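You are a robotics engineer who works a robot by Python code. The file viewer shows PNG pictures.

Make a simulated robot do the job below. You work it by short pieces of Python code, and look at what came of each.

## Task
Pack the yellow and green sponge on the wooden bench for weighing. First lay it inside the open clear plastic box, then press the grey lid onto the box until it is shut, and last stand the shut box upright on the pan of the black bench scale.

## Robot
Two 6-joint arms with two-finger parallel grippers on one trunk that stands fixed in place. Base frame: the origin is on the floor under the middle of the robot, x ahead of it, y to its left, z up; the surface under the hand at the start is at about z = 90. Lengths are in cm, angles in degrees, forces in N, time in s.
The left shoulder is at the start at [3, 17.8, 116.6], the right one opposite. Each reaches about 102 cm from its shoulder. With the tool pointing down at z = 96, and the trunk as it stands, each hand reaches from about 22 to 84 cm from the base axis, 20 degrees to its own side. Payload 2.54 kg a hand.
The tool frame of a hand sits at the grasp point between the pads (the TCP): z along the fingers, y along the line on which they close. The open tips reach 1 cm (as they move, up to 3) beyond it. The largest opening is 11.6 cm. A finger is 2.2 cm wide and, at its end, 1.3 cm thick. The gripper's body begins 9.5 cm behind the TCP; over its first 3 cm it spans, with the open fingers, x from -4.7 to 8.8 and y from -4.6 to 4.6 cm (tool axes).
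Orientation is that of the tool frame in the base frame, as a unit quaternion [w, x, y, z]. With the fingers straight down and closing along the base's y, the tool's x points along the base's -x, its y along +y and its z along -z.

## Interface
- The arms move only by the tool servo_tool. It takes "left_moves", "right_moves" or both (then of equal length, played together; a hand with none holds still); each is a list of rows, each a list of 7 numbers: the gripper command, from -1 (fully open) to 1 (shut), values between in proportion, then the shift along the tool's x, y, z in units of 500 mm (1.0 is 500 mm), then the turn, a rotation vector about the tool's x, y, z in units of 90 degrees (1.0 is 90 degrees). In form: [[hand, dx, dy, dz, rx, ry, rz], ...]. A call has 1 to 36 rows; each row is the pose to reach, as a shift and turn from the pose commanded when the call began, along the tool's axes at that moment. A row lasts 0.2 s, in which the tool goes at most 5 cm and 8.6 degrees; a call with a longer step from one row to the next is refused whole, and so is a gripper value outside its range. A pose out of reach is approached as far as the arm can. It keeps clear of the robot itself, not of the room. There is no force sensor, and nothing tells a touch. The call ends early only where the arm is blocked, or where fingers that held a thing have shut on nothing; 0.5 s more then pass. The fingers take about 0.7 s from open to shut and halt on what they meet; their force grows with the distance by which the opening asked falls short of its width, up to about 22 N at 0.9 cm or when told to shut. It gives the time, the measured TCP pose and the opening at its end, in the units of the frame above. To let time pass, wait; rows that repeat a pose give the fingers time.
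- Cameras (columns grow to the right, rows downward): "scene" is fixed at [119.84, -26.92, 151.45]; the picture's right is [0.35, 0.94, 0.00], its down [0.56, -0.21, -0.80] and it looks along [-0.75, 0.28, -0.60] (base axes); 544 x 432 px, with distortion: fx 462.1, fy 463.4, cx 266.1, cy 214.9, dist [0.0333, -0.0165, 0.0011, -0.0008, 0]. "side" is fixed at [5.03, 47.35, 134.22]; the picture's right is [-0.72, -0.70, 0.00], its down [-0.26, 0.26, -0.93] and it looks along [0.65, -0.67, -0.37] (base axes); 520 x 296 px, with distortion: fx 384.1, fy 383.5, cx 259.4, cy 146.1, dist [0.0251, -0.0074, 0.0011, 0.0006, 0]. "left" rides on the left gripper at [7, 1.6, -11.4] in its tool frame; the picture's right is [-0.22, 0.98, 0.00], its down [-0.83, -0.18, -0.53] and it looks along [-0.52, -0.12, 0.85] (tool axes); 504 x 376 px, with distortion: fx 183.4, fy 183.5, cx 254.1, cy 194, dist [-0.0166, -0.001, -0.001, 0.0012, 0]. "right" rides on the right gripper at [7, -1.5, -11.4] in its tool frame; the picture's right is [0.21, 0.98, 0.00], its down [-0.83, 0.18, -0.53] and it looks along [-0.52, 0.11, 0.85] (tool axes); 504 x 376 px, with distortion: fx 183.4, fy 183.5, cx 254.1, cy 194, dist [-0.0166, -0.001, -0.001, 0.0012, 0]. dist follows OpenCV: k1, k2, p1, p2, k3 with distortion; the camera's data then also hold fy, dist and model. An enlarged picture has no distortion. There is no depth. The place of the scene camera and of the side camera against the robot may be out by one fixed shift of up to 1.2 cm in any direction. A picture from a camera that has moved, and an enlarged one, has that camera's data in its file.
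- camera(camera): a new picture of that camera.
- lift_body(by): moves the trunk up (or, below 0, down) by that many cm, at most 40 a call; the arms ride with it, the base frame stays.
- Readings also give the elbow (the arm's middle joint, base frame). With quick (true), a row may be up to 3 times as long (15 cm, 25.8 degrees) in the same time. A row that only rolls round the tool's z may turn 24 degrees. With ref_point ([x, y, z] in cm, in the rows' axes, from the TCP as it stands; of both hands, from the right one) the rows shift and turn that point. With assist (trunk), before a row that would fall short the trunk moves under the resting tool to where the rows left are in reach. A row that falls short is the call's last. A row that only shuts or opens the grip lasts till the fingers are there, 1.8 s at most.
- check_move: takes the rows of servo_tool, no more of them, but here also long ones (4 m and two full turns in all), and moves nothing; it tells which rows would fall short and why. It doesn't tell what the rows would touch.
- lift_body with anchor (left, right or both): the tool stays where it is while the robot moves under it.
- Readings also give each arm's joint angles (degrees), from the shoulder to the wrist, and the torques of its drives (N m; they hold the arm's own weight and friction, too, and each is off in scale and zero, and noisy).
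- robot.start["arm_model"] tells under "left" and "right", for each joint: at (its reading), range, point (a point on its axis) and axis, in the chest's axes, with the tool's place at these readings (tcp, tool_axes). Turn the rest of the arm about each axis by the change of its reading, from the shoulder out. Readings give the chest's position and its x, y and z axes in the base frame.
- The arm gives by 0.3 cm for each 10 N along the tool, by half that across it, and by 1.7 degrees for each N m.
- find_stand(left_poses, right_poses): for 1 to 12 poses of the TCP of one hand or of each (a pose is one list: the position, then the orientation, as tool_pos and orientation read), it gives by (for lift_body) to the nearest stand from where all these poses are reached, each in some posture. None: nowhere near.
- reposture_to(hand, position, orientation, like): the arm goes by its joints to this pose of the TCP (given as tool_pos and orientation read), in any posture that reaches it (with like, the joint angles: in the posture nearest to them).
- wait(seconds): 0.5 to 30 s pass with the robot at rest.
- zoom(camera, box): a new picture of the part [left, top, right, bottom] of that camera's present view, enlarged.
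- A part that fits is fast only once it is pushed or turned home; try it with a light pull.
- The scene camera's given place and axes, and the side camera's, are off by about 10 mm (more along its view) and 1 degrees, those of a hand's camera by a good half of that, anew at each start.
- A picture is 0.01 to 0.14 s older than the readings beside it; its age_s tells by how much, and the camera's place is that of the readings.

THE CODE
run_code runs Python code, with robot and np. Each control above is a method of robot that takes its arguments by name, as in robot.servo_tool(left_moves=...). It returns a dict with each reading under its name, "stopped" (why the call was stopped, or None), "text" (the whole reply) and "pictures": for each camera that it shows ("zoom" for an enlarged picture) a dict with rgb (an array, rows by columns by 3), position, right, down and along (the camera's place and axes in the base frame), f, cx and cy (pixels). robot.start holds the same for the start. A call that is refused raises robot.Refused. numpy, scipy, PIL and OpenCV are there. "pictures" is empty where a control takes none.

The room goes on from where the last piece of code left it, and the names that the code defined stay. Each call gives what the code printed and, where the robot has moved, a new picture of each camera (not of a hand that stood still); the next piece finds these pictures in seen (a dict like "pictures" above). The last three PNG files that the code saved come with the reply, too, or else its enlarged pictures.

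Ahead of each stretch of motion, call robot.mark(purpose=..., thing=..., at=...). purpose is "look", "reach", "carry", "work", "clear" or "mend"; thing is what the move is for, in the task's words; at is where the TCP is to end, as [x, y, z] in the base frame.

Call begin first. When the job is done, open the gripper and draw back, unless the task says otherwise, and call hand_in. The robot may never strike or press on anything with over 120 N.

Request:
begin()

```text
The code runs in /workdir/runs/start0.
time_s: 0.0
left_tool_pos: [54.0, 20.73, 120.1]
left_orientation: [0.0, 0.0, 1.0, 0.0]
left_grip_width: 11.59
left_joint angles: [3.3, 14.0, 0.0, 100.7, 0.0, 89.8, -3.3]
left_joint torques: [-2.47, -17.68, -0.2, -10.89, 0.02, 0.03, 0.1]
left_elbow: [11.35, 18.35, 150.98]
right_tool_pos: [53.54, -18.54, 119.92]
right_orientation: [0.0, 0.0, 1.0, 0.0]
right_grip_width: 11.6
right_joint angles: [0.9, 13.5, 0.0, 101.3, 0.0, 89.9, -0.9]
right_joint torques: [0.34, -14.42, 0.38, -11.58, 0.16, 0.33, -0.29]
right_elbow: [11.35, -17.91, 151.26]
trunk travel left (down, up): [-21.4, 32.6]
chest position: [0.25, 0.1, 116.53]
chest axes: [[1.0, -0.0002, -0.0027], [0.0002, 1.0, -0.0001], [0.0027, 0.0001, 1.0]]
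at 0 s; pictures: scene, right, left, side
```

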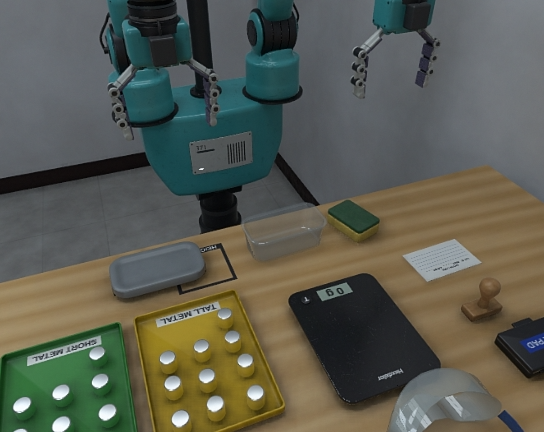

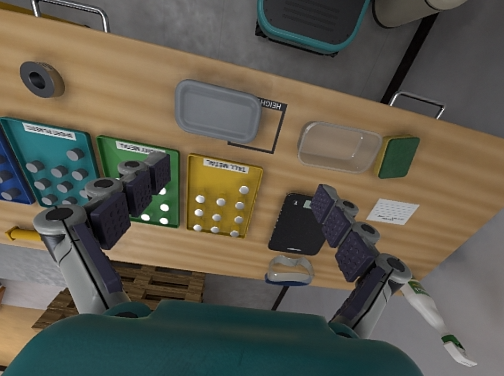

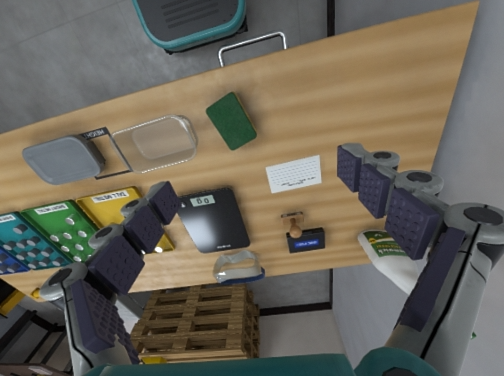

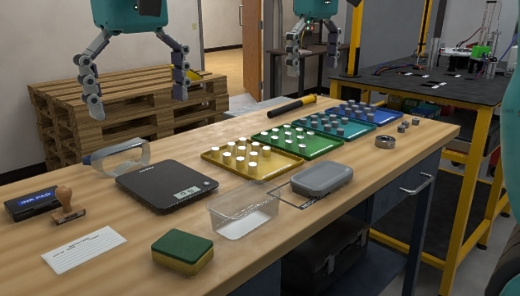

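```python
import json
from PIL import Image
print(robot.start.keys())
print(robot.start['arm_model'])
for k,p in robot.start['pictures'].items():
    print(k,{a:b for a,b in p.items() if a!='rgb'})
Z={}
Z['s1']=robot.zoom(camera='scene',box=[230,170,400,290])['pictures']['zoom']
Z['s2']=robot.zoom(camera='scene',box=[95,210,245,320])['pictures']['zoom']
Z['s3']=robot.zoom(camera='scene',box=[270,255,480,425])['pictures']['zoom']
for k in Z:
    print(k,Z[k]['rgb'].shape,{a:b for a,b in Z[k].items() if a!='rgb'})
    Image.fromarray(Z[k]['rgb']).save(k+'.png')
```

```text
dict_keys(['stopped', 'text', 'time_s', 'left_tool_pos', 'left_orientation', 'left_grip_width', 'left_joint angles', 'left_joint torques', 'left_elbow', 'right_tool_pos', 'right_orientation', 'right_grip_width', 'right_joint angles', 'right_joint torques', 'right_elbow', 'trunk travel left (down, up)', 'chest position', 'chest axes', 'pictures', 'arm_model'])
{'left': {'at': [3.29, 14.0, 0.0, 100.68, 0.04, 89.82, -3.33], 'range': [[-129.0, 129.0], [-52.0, 84.0], [0.0, 0.0], [28.0, 167.0], [-164.0, 164.0], [-115.0, 115.0], [-172.0, 172.0]], 'point': [[2.73, 17.81, -16.23], [2.68, 17.81, 0.14], [5.22, 17.95, 10.44], [11.13, 18.3, 34.47], [43.17, 20.14, 28.51], [53.15, 20.71, 28.54], [53.19, 20.71, 22.04]], 'axis': [[-0.0027, -0.0001, 1.0], [0.0, 0.0, 0.0], [0.0, 0.0, 0.0], [0.0, 0.0, 0.0], [-0.9984, -0.0574, -0.0027], [-0.0574, 0.9983, -0.0008], [-0.0058, 0.0005, 1.0]], 'slides': [False, False, False, False, False, False, False], 'tcp': [53.29, 20.7, 4.04], 'tool_axes': [[-1.0, 0.0006, -0.0058], [0.0006, 1.0, -0.0005], [0.0058, -0.0005, -1.0]]}, 'right': {'at': [0.89, 13.49, 0.0, 101.26, -0.01, 89.89, -0.88], 'range': [[-129.0, 129.0], [-52.0, 84.0], [0.0, 0.0], [28.0, 167.0], [-164.0, 164.0], [-115.0, 115.0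], [-172.0, 172.0]], 'point': [[2.73, -17.82, -16.24], [2.68, -17.82, 0.14], [5.13, -17.86, 10.46], [10.83, -17.95, 34.55], [42.86, -18.44, 28.26], [52.86, -18.6, 28.29], [52.89, -18.6, 21.79]], 'axis': [[0.0027, 0.0001, -1.0], [0.0, 0.0, 0.0], [0.0, 0.0, 0.0], [0.0, 0.0, 0.0], [0.9999, -0.0154, 0.0027], [0.0154, 0.9999, 0.0], [0.0046, -0.0001, -1.0]], 'slides': [False, False, False, False, False, False, False], 'tcp': [52.97, -18.6, 3.79], 'tool_axes': [[-1.0, 0.0001, -0.0046], [0.0001, 1.0, -0.0001], [0.0046, -0.0001, -1.0]]}}
scene {'position': array([119.84, -26.92, 151.45]), 'right': array([0.3524, 0.9358, 0.    ]), 'down': array([ 0.5647, -0.2126, -0.7975]), 'along': array([-0.7463,  0.281 , -0.6034]), 'f': 462.1, 'cx': 266.1, 'cy': 214.9, 'fy': 463.4, 'dist': array([ 0.0333, -0.0165,  0.0011, -0.0008,  0.    ]), 'model': 'radial', 'age_s': 0.113}
right {'position': array([ 46.57, -20.16, 131.32]), 'right': array([-2.150e-01,  9.767e-01,  2.000e-04]), 'down': array([0.8262, 0.1817, 0.5333]), 'along': array([ 0.5209,  0.1148, -0.8459]), 'f': 183.4, 'cx': 254.1, 'cy': 194.0, 'fy': 183.5, 'dist': array([-0.0166, -0.001 , -0.001 ,  0.0012,  0.    ]), 'model': 'radial', 'age_s': 0.034}
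left {'position': array([ 46.92,  22.24, 131.49]), 'right': array([ 0.2158,  0.9764, -0.0019]), 'down': array([ 0.8254, -0.1814,  0.5346]), 'along': array([ 0.5217, -0.1169, -0.8451]), 'f': 183.4, 'cx': 254.1, 'cy': 194.0, 'fy': 183.5, 'dist': array([-0.0166, -0.001 , -0.001 ,  0.0012,  0.    ]), 'model': 'radial', 'age_s': 0.02}
side {'position': array([  5.03,  47.35, 134.22]), 'right': array([-0.7165, -0.6976,  0.    ]), 'down': array([-0.2577,  0.2647, -0.9293]), 'along': array([ 0.6482, -0.6659, -0.3694]), 'f': 384.1, 'cx': 259.4, 'cy': 146.1, 'fy': 383.5, 'dist': array([ 0.0251, -0.0074,  0.0011,  0.0006,  0.    ]), 'model': 'radial', 'age_s': 0.092}
s1 (435, 544, 3) {'position': array([119.84, -26.92, 151.45]), 'right': array([0.3524, 0.9358, 0.    ]), 'down': array([ 0.5647, -0.2126, -0.7975]), 'along': array([-0.7463,  0.281 , -0.6034]), 'f': 1481.7, 'cx': 115.5, 'cy': 169.4, 'age_s': 0.113}
s2 (435, 544, 3) {'position': array([119.84, -26.92, 151.45]), 'right': array([0.3524, 0.9358, 0.    ]), 'down': array([ 0.5647, -0.2126, -0.7975]), 'along': array([-0.7463,  0.281 , -0.6034]), 'f': 1684.6, 'cx': 620.5, 'cy': 35.9, 'age_s': 0.113}
s3 (435, 544, 3) {'position': array([119.84, -26.92, 151.45]), 'right': array([0.3524, 0.9358, 0.    ]), 'down': array([ 0.5647, -0.2126, -0.7975]), 'along': array([-0.7463,  0.281 , -0.6034]), 'f': 1195.1, 'cx': -8.3, 'cy': -102.6, 'age_s': 0.113}
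at 0 s; pictures: s1.png, s2.png, s3.png
```

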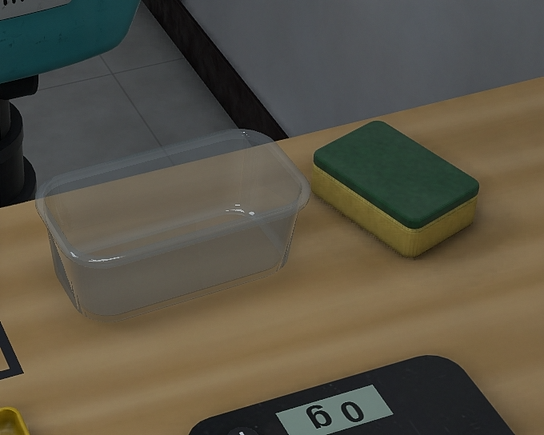

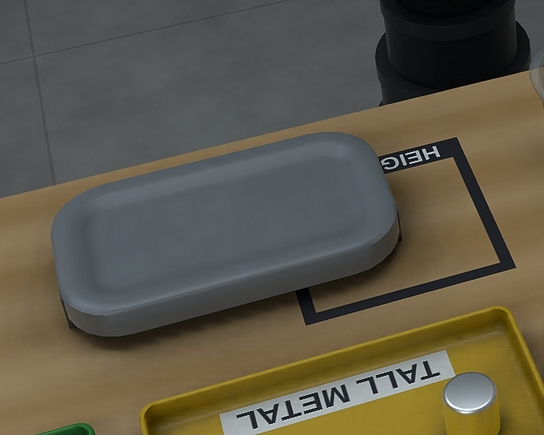

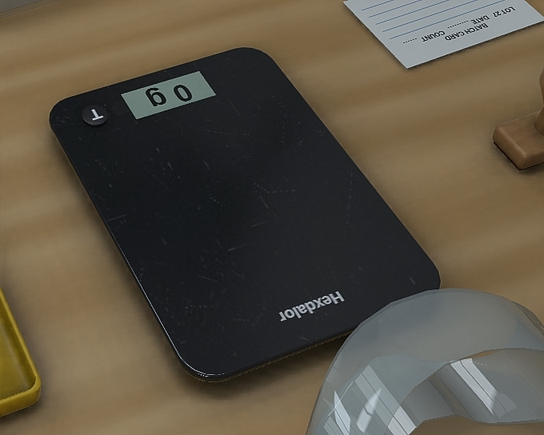

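```python
def zm(name,cam,box,save=True):
    Z[name]=robot.zoom(camera=cam,box=box)['pictures']['zoom']
    print(name,Z[name]['rgb'].shape,{a:b for a,b in Z[name].items() if a in('f','cx','cy')})
    if save: Image.fromarray(Z[name]['rgb']).resize((Z[name]['rgb'].shape[1]*2,Z[name]['rgb'].shape[0]*2),Image.BICUBIC).save(name+'.png')
zm('d1','side',[140,170,300,290])
zm('d2','side',[265,150,375,215])
zm('d3','side',[105,145,235,225])
```

```text
d1 (295, 520, 3) {'f': 948.2, 'cx': 356.8, 'cy': -59.0}
d2 (295, 520, 3) {'f': 1742.3, 'cx': -14.2, 'cy': -17.6}
d3 (295, 520, 3) {'f': 1417.4, 'cx': 588.8, 'cy': 4.2}
at 0 s; pictures: d1.png, d2.png, d3.png
```

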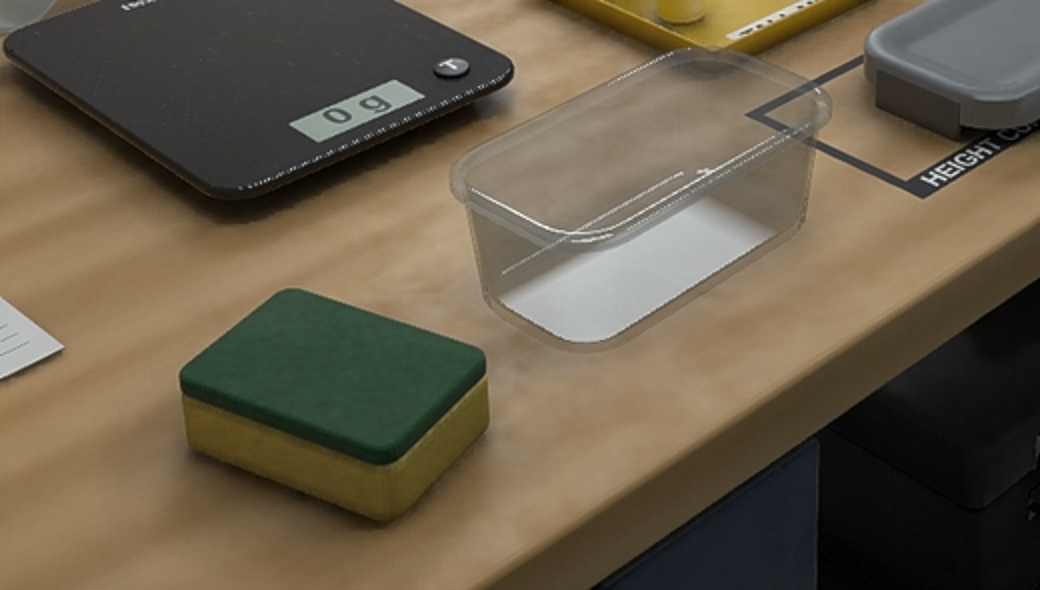

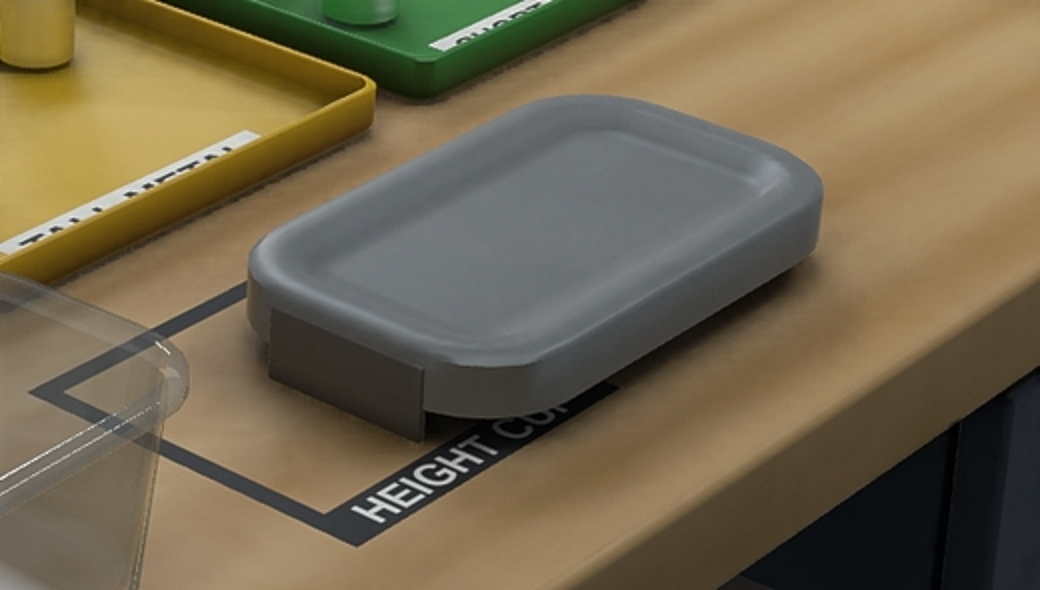

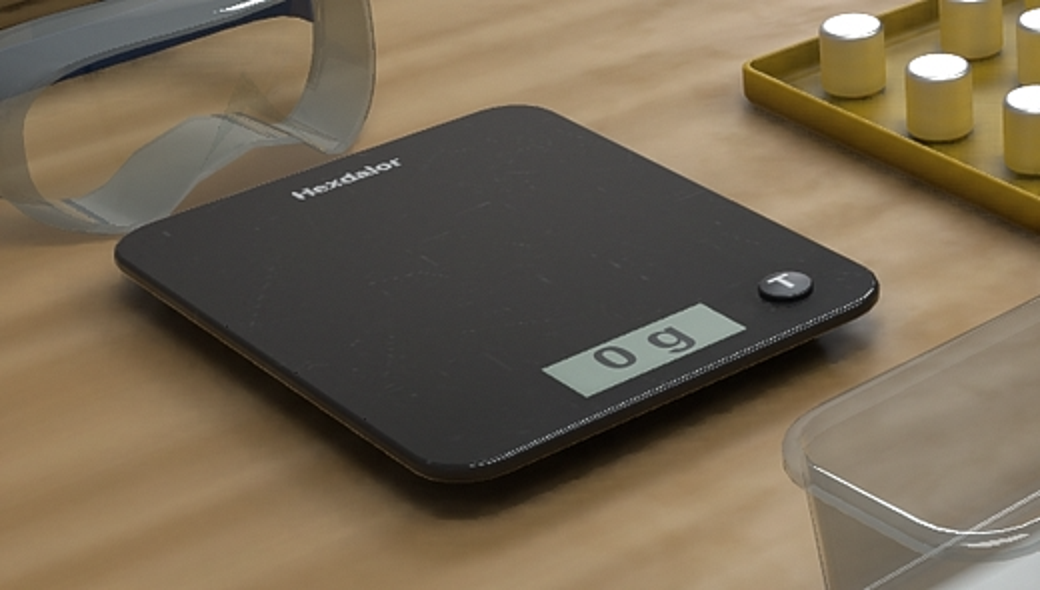

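```python
zm('l1','left',[115,75,275,195])
zm('r1','right',[165,60,295,157])
zm('r2','right',[290,100,430,205])
```

```text
l1 (376, 504, 3) {'f': 565.1, 'cx': 438.3, 'cy': 372.7}
r1 (376, 504, 3) {'f': 699.8, 'cx': 346.1, 'cy': 517.4}
r2 (376, 504, 3) {'f': 646.3, 'cx': -126.7, 'cy': 336.4}
at 0 s; pictures: l1.png, r1.png, r2.png
```

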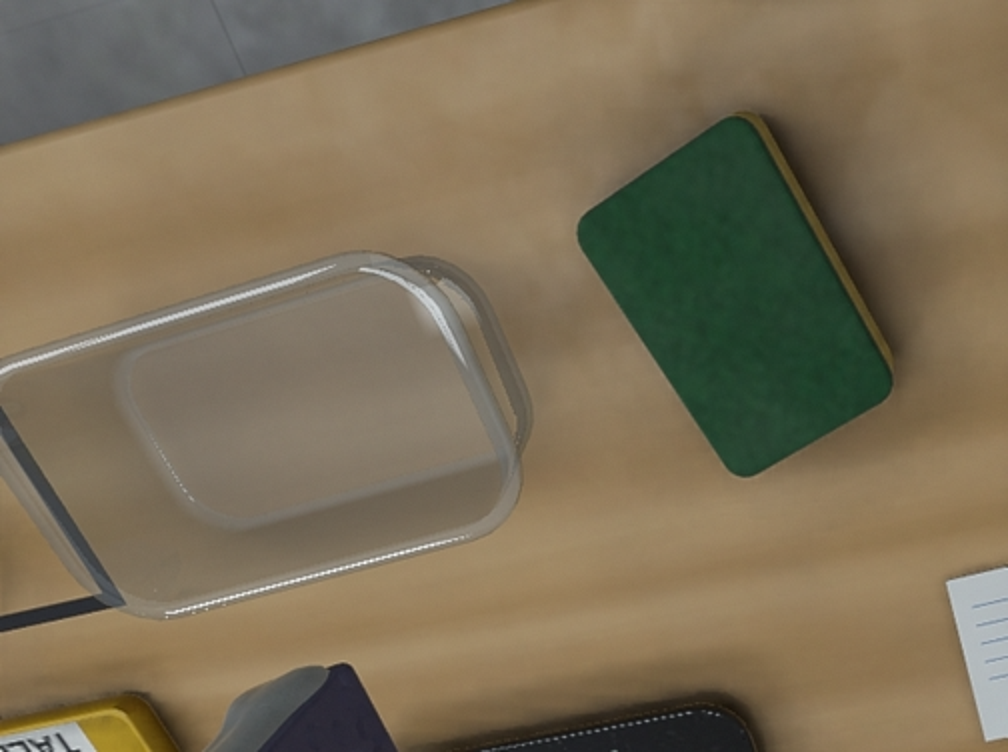

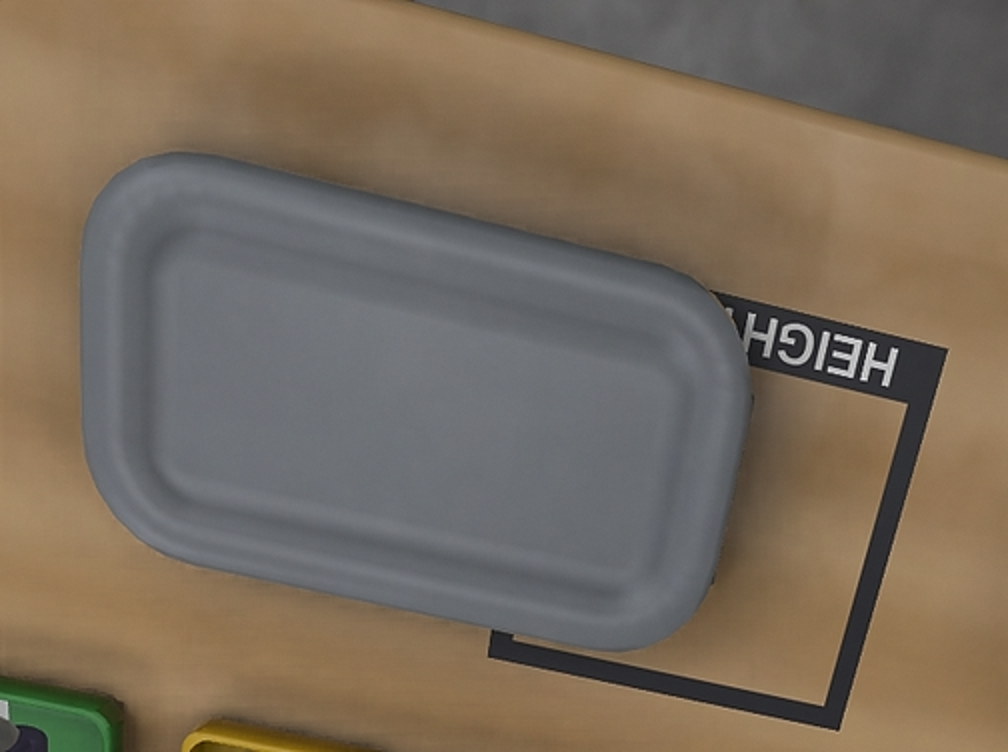

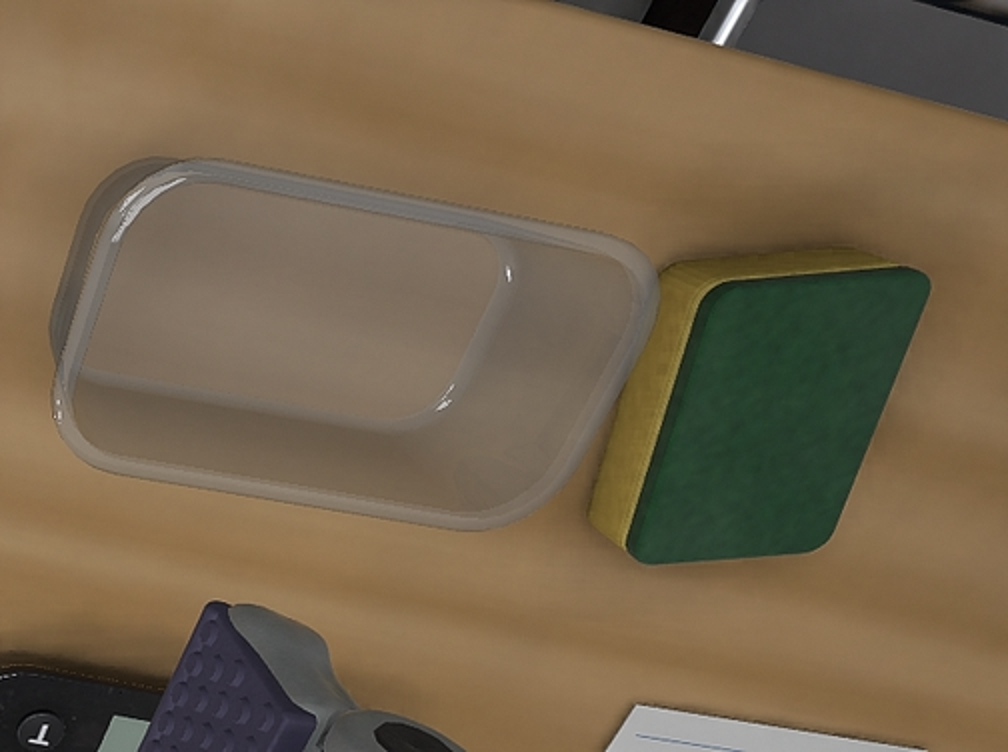

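```python
zm('l2','left',[175,140,335,260])
zm('r3','right',[260,175,430,290])
zm('l3','left',[15,105,165,225])
```

```text
l2 (376, 504, 3) {'f': 572.2, 'cx': 249.5, 'cy': 168.9}
r3 (376, 504, 3) {'f': 532.8, 'cx': -17.2, 'cy': 73.2}
l3 (376, 504, 3) {'f': 552.2, 'cx': 763.2, 'cy': 278.1}
at 0 s; pictures: l2.png, r3.png, l3.png
```

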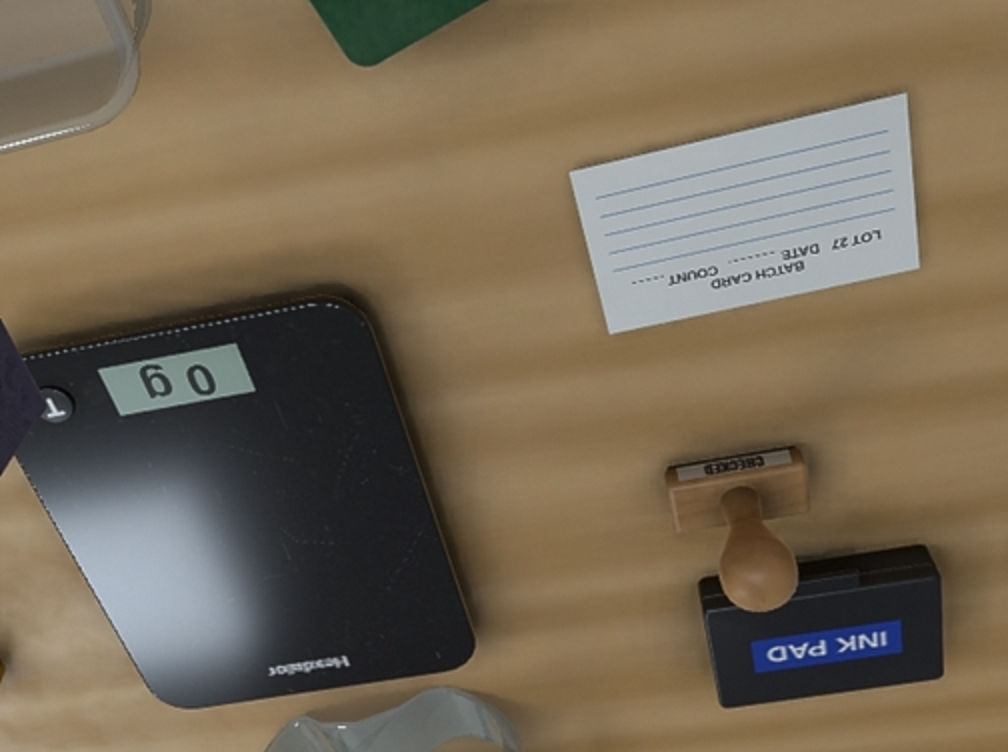

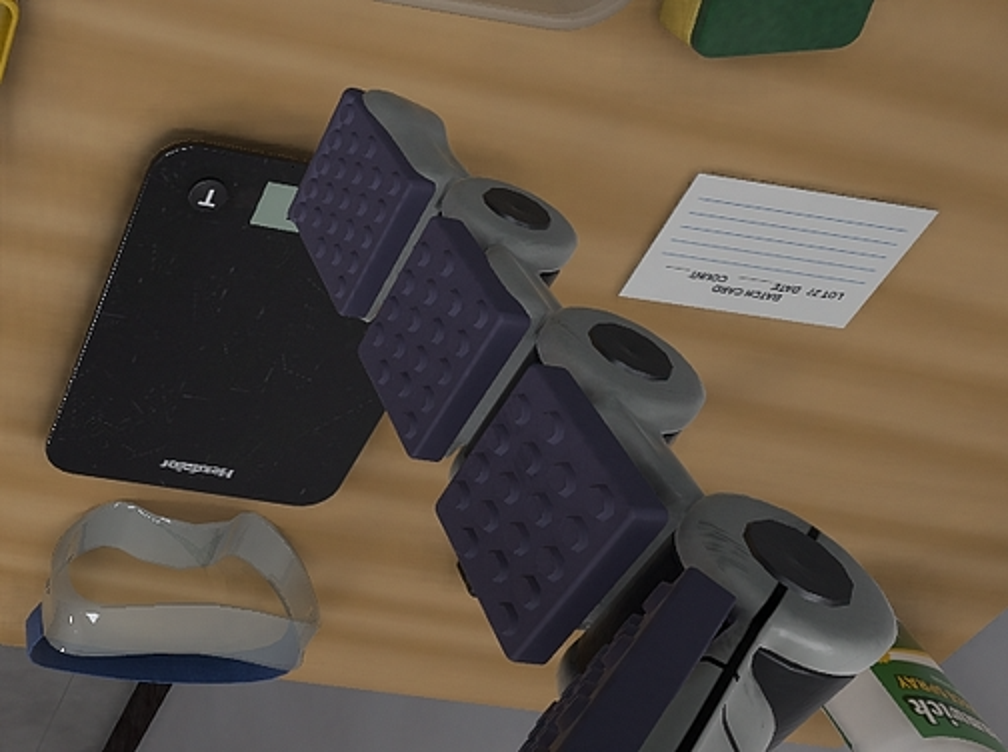

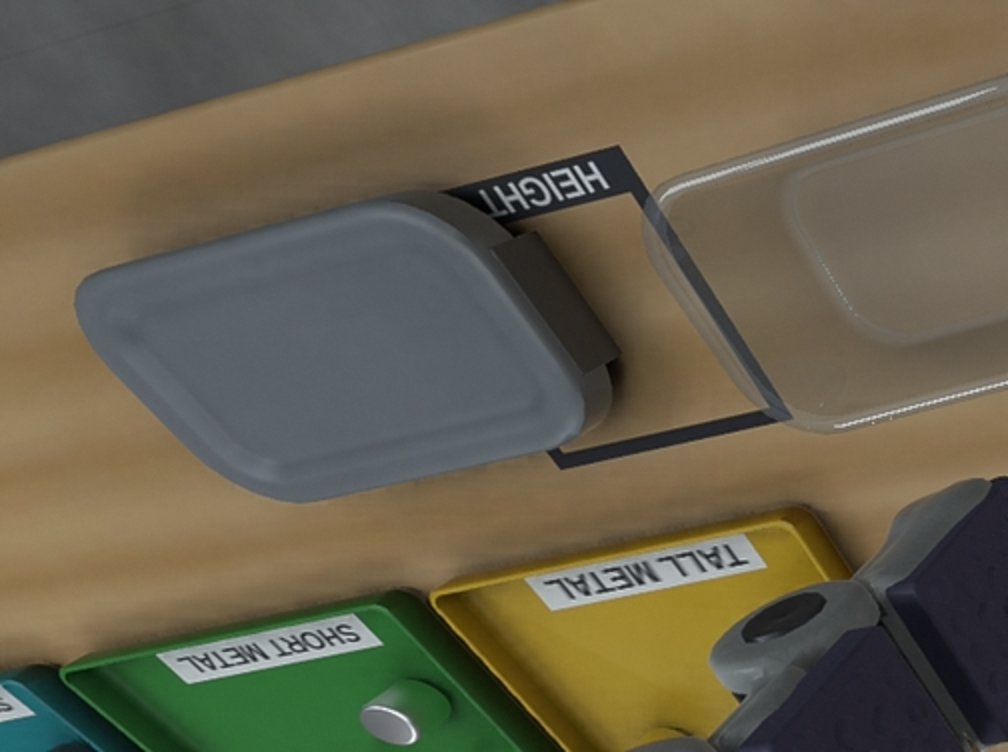

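```python
zm('s4','scene',[305,210,495,330])
zm('d4','side',[30,190,190,285])
zm('s5','scene',[15,235,245,400])
```

```text
s4 (435, 544, 3) {'f': 1332.2, 'cx': -112.0, 'cy': 59.7}
d4 (295, 520, 3) {'f': 1193.6, 'cx': 721.2, 'cy': -135.2}
s5 (435, 544, 3) {'f': 1103.7, 'cx': 593.9, 'cy': -25.1}
at 0 s; pictures: s4.png, d4.png, s5.png
```

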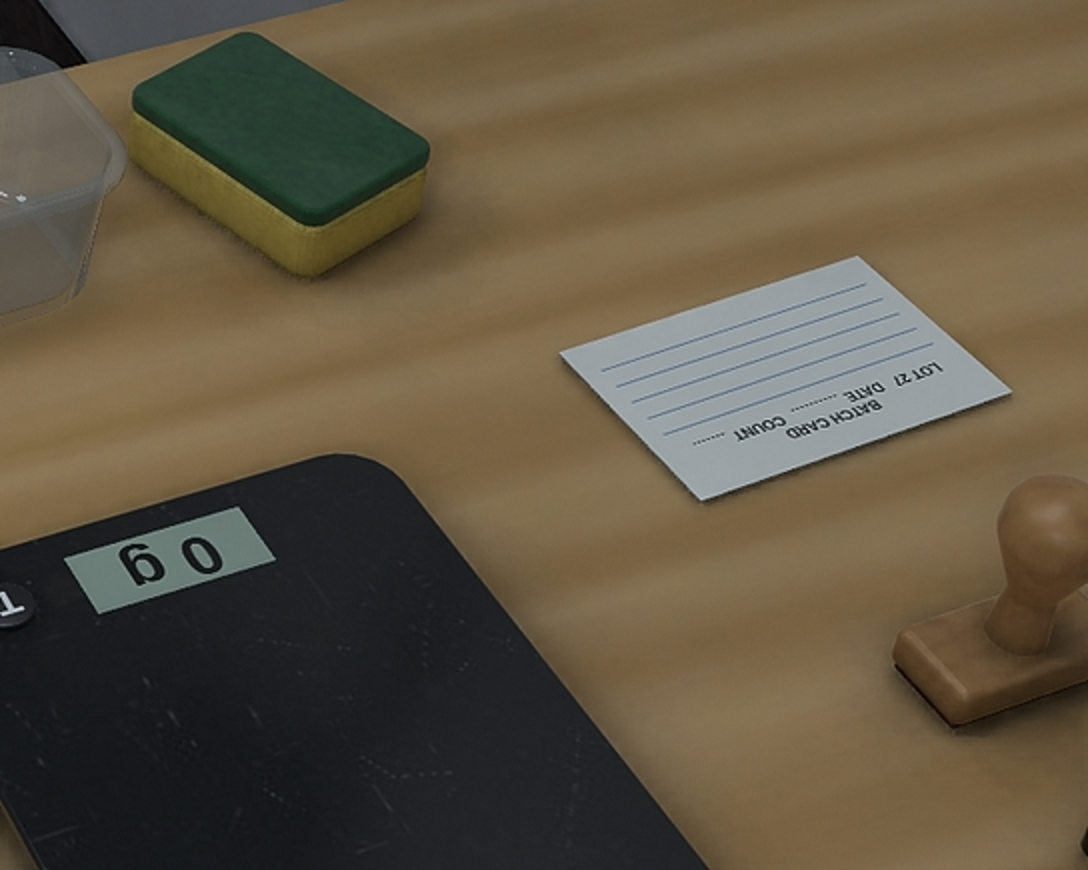

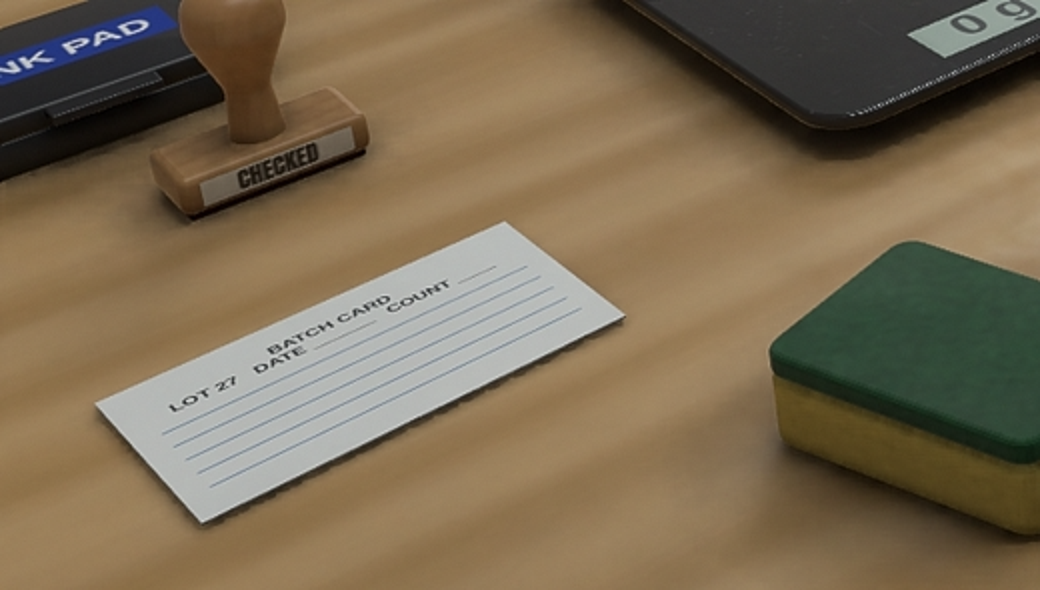

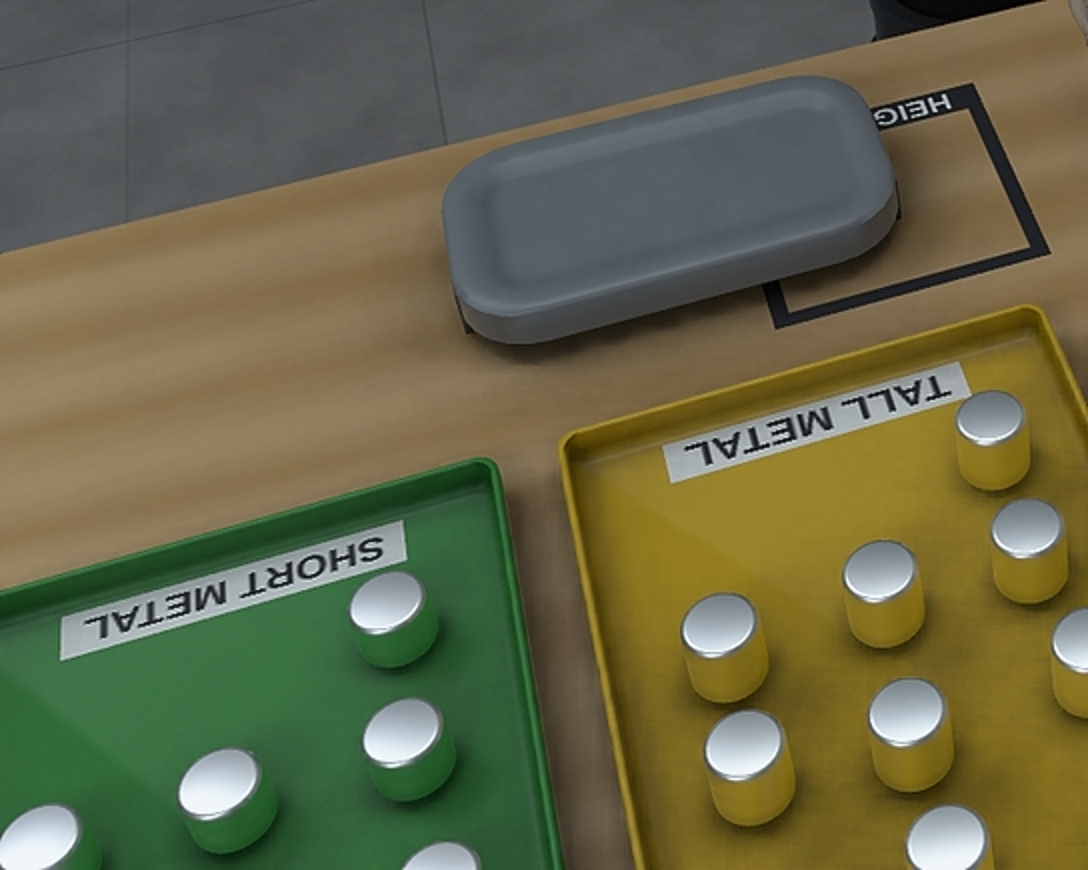

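```python
zm('r4','right',[100,125,275,245])
zm('d5','side',[190,110,350,195])
zm('s6','scene',[330,0,460,110])
```

```text
r4 (376, 504, 3) {'f': 519.7, 'cx': 444.6, 'cy': 213.6}
d5 (295, 520, 3) {'f': 1249.8, 'cx': 225.6, 'cy': 126.8}
s6 (435, 544, 3) {'f': 1843.3, 'cx': -239.8, 'cy': 850.4}
at 0 s; pictures: r4.png, d5.png, s6.png
```

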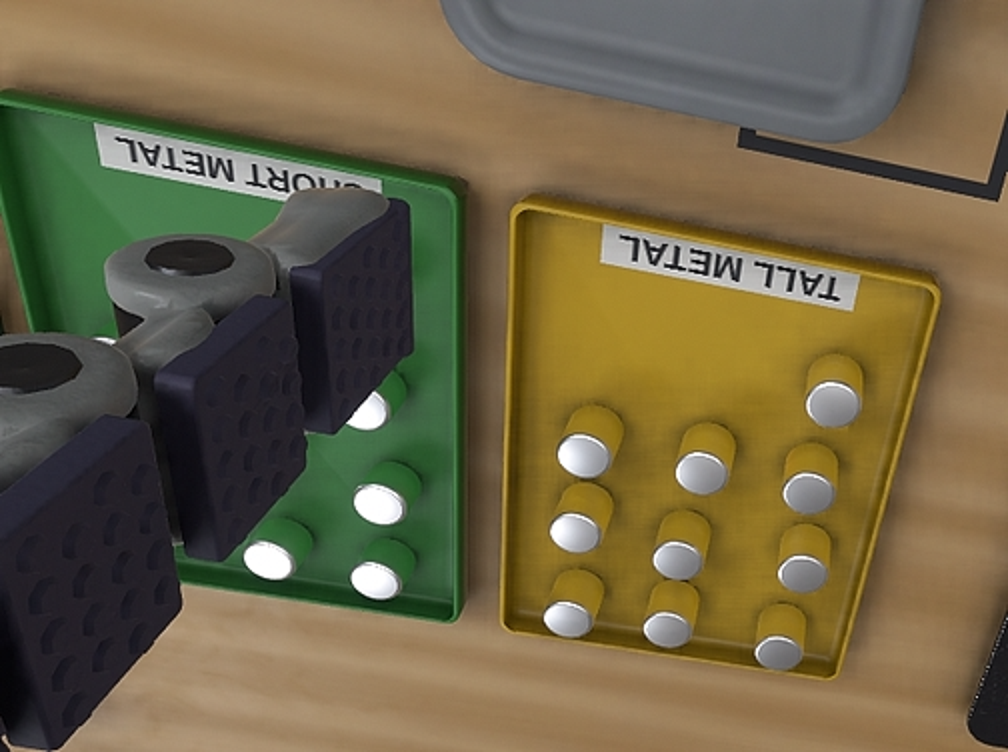

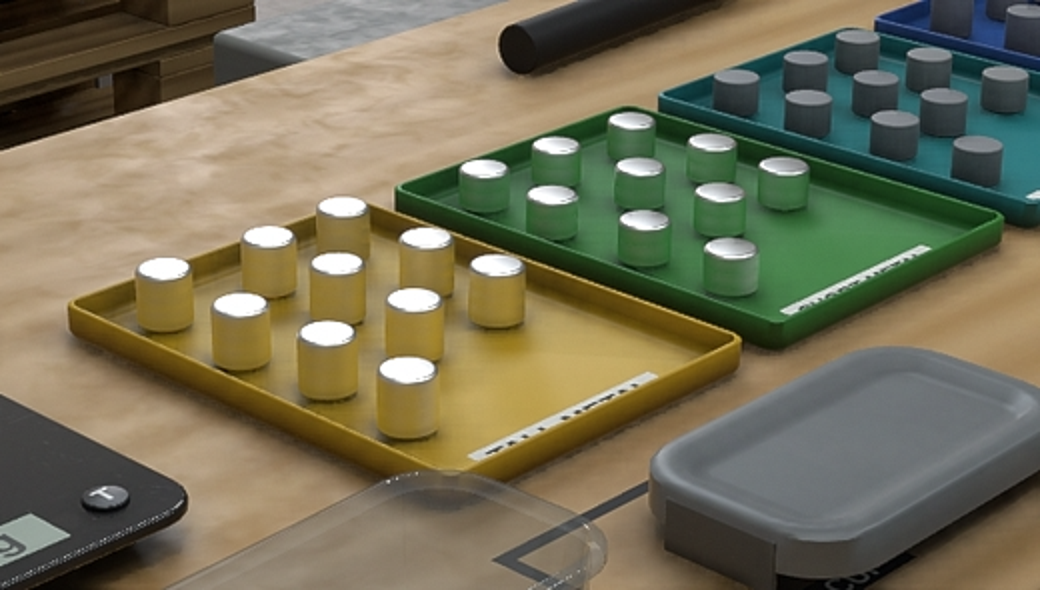

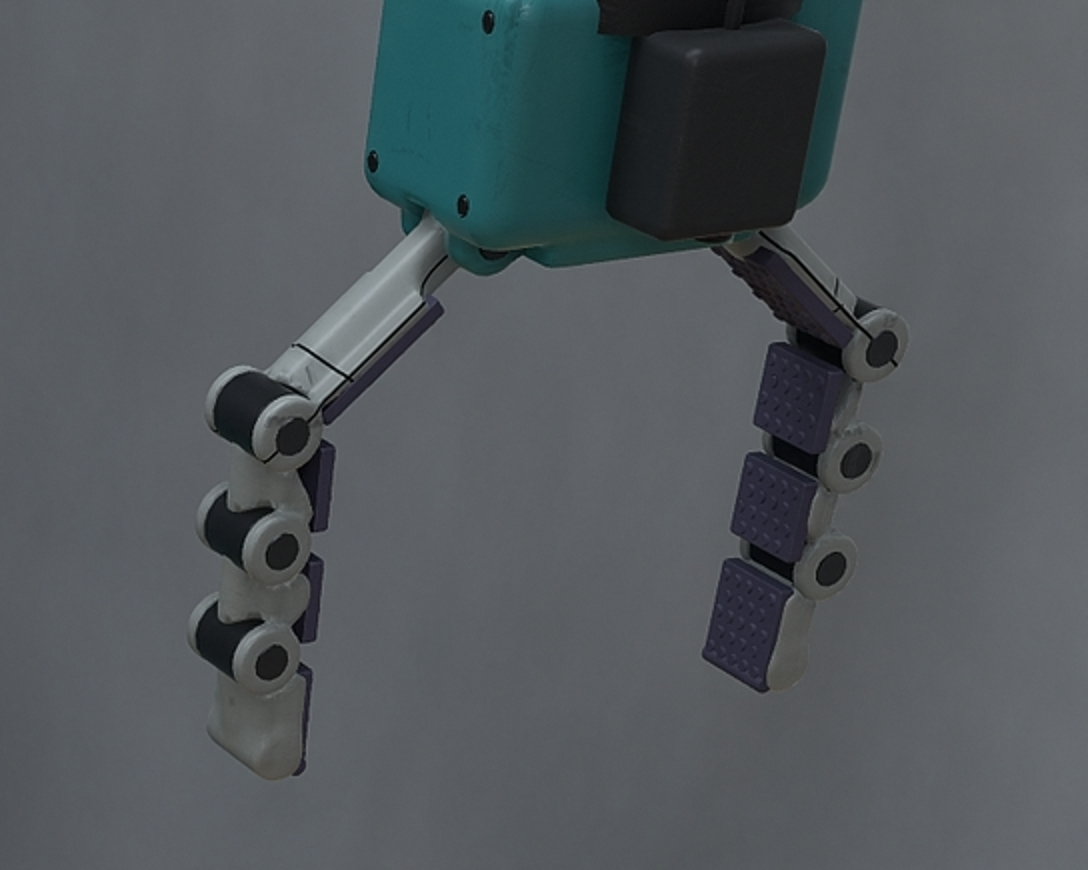

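```python
zm('s7','scene',[100,40,235,150])
zm('d6','side',[50,15,240,123])
zm('d7','side',[255,5,375,75])
```

```text
s7 (435, 544, 3) {'f': 1839.2, 'cx': 662.2, 'cy': 691.7}
d6 (295, 520, 3) {'f': 1050.4, 'cx': 571.1, 'cy': 358.4}
d7 (295, 520, 3) {'f': 1621.8, 'cx': 25.9, 'cy': 595.3}
at 0 s; pictures: s7.png, d6.png, d7.png
```

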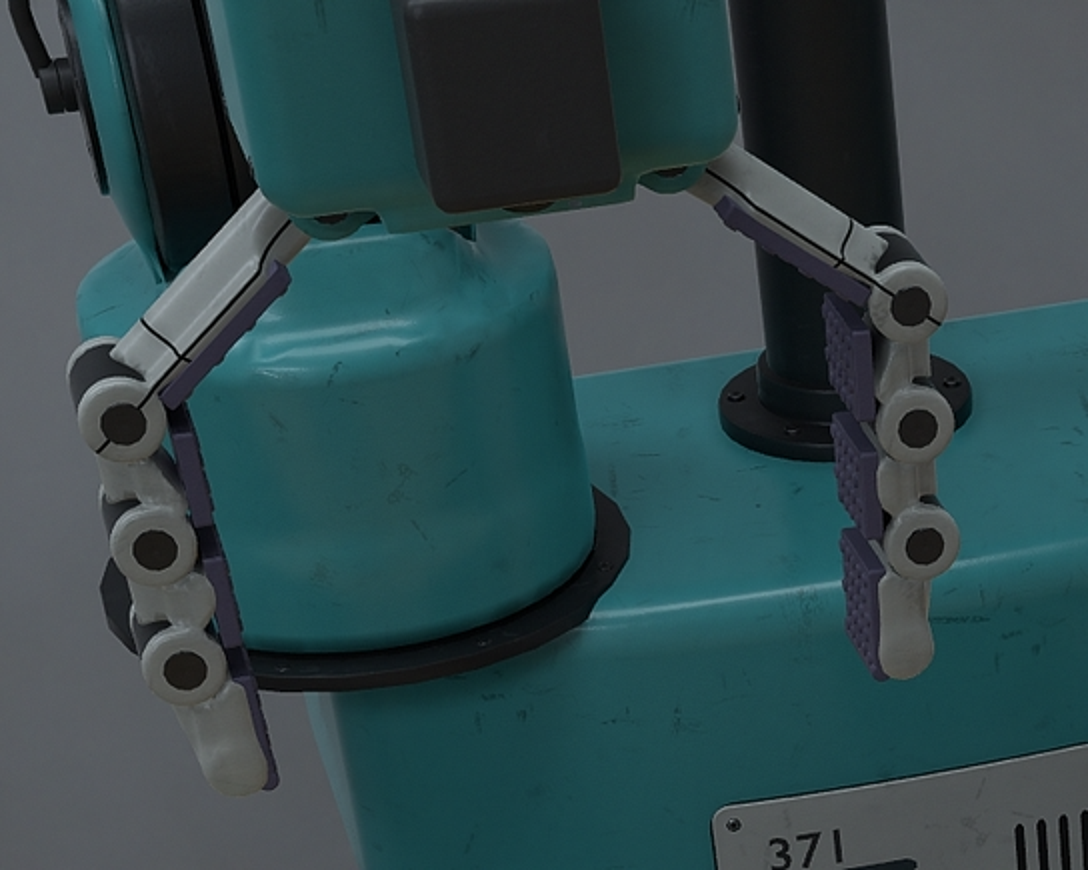

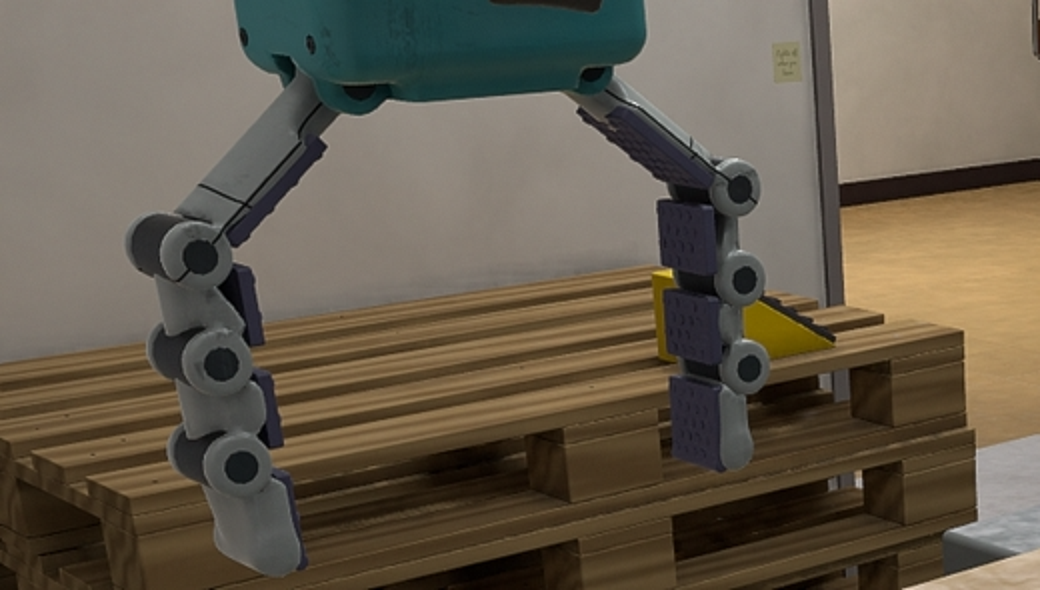

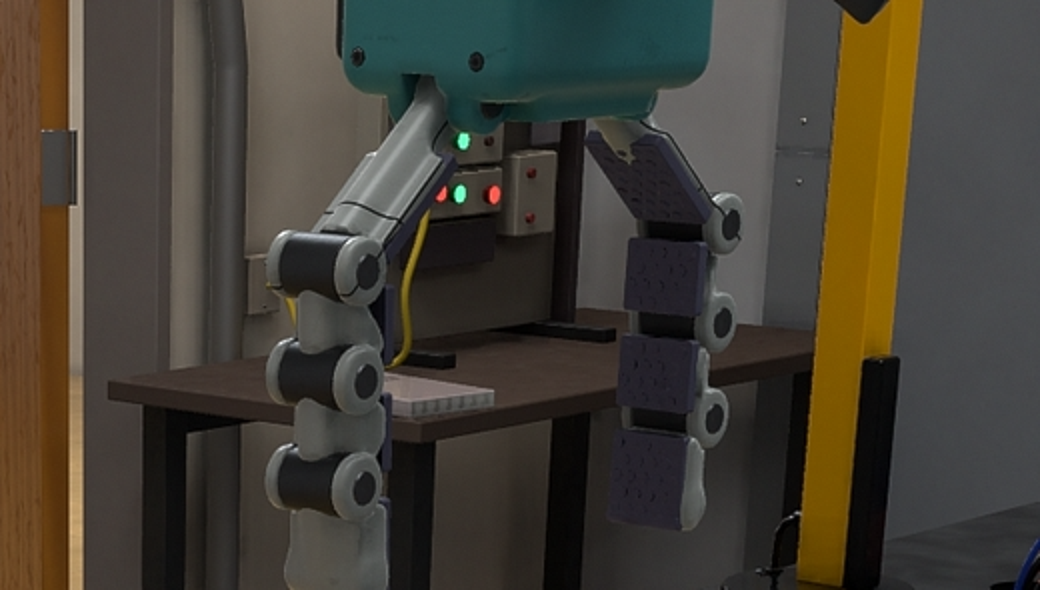

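```python
zm('l4','left',[20,170,200,305])
zm('l5','left',[324,125,504,260])
zm('r5','right',[20,125,200,260])
```

```text
l4 (376, 504, 3) {'f': 482.5, 'cx': 646.6, 'cy': 66.8}
l5 (376, 504, 3) {'f': 488.6, 'cx': -186.5, 'cy': 191.0}
r5 (376, 504, 3) {'f': 486.8, 'cx': 647.9, 'cy': 191.1}
at 0 s; pictures: l4.png, l5.png, r5.png
```

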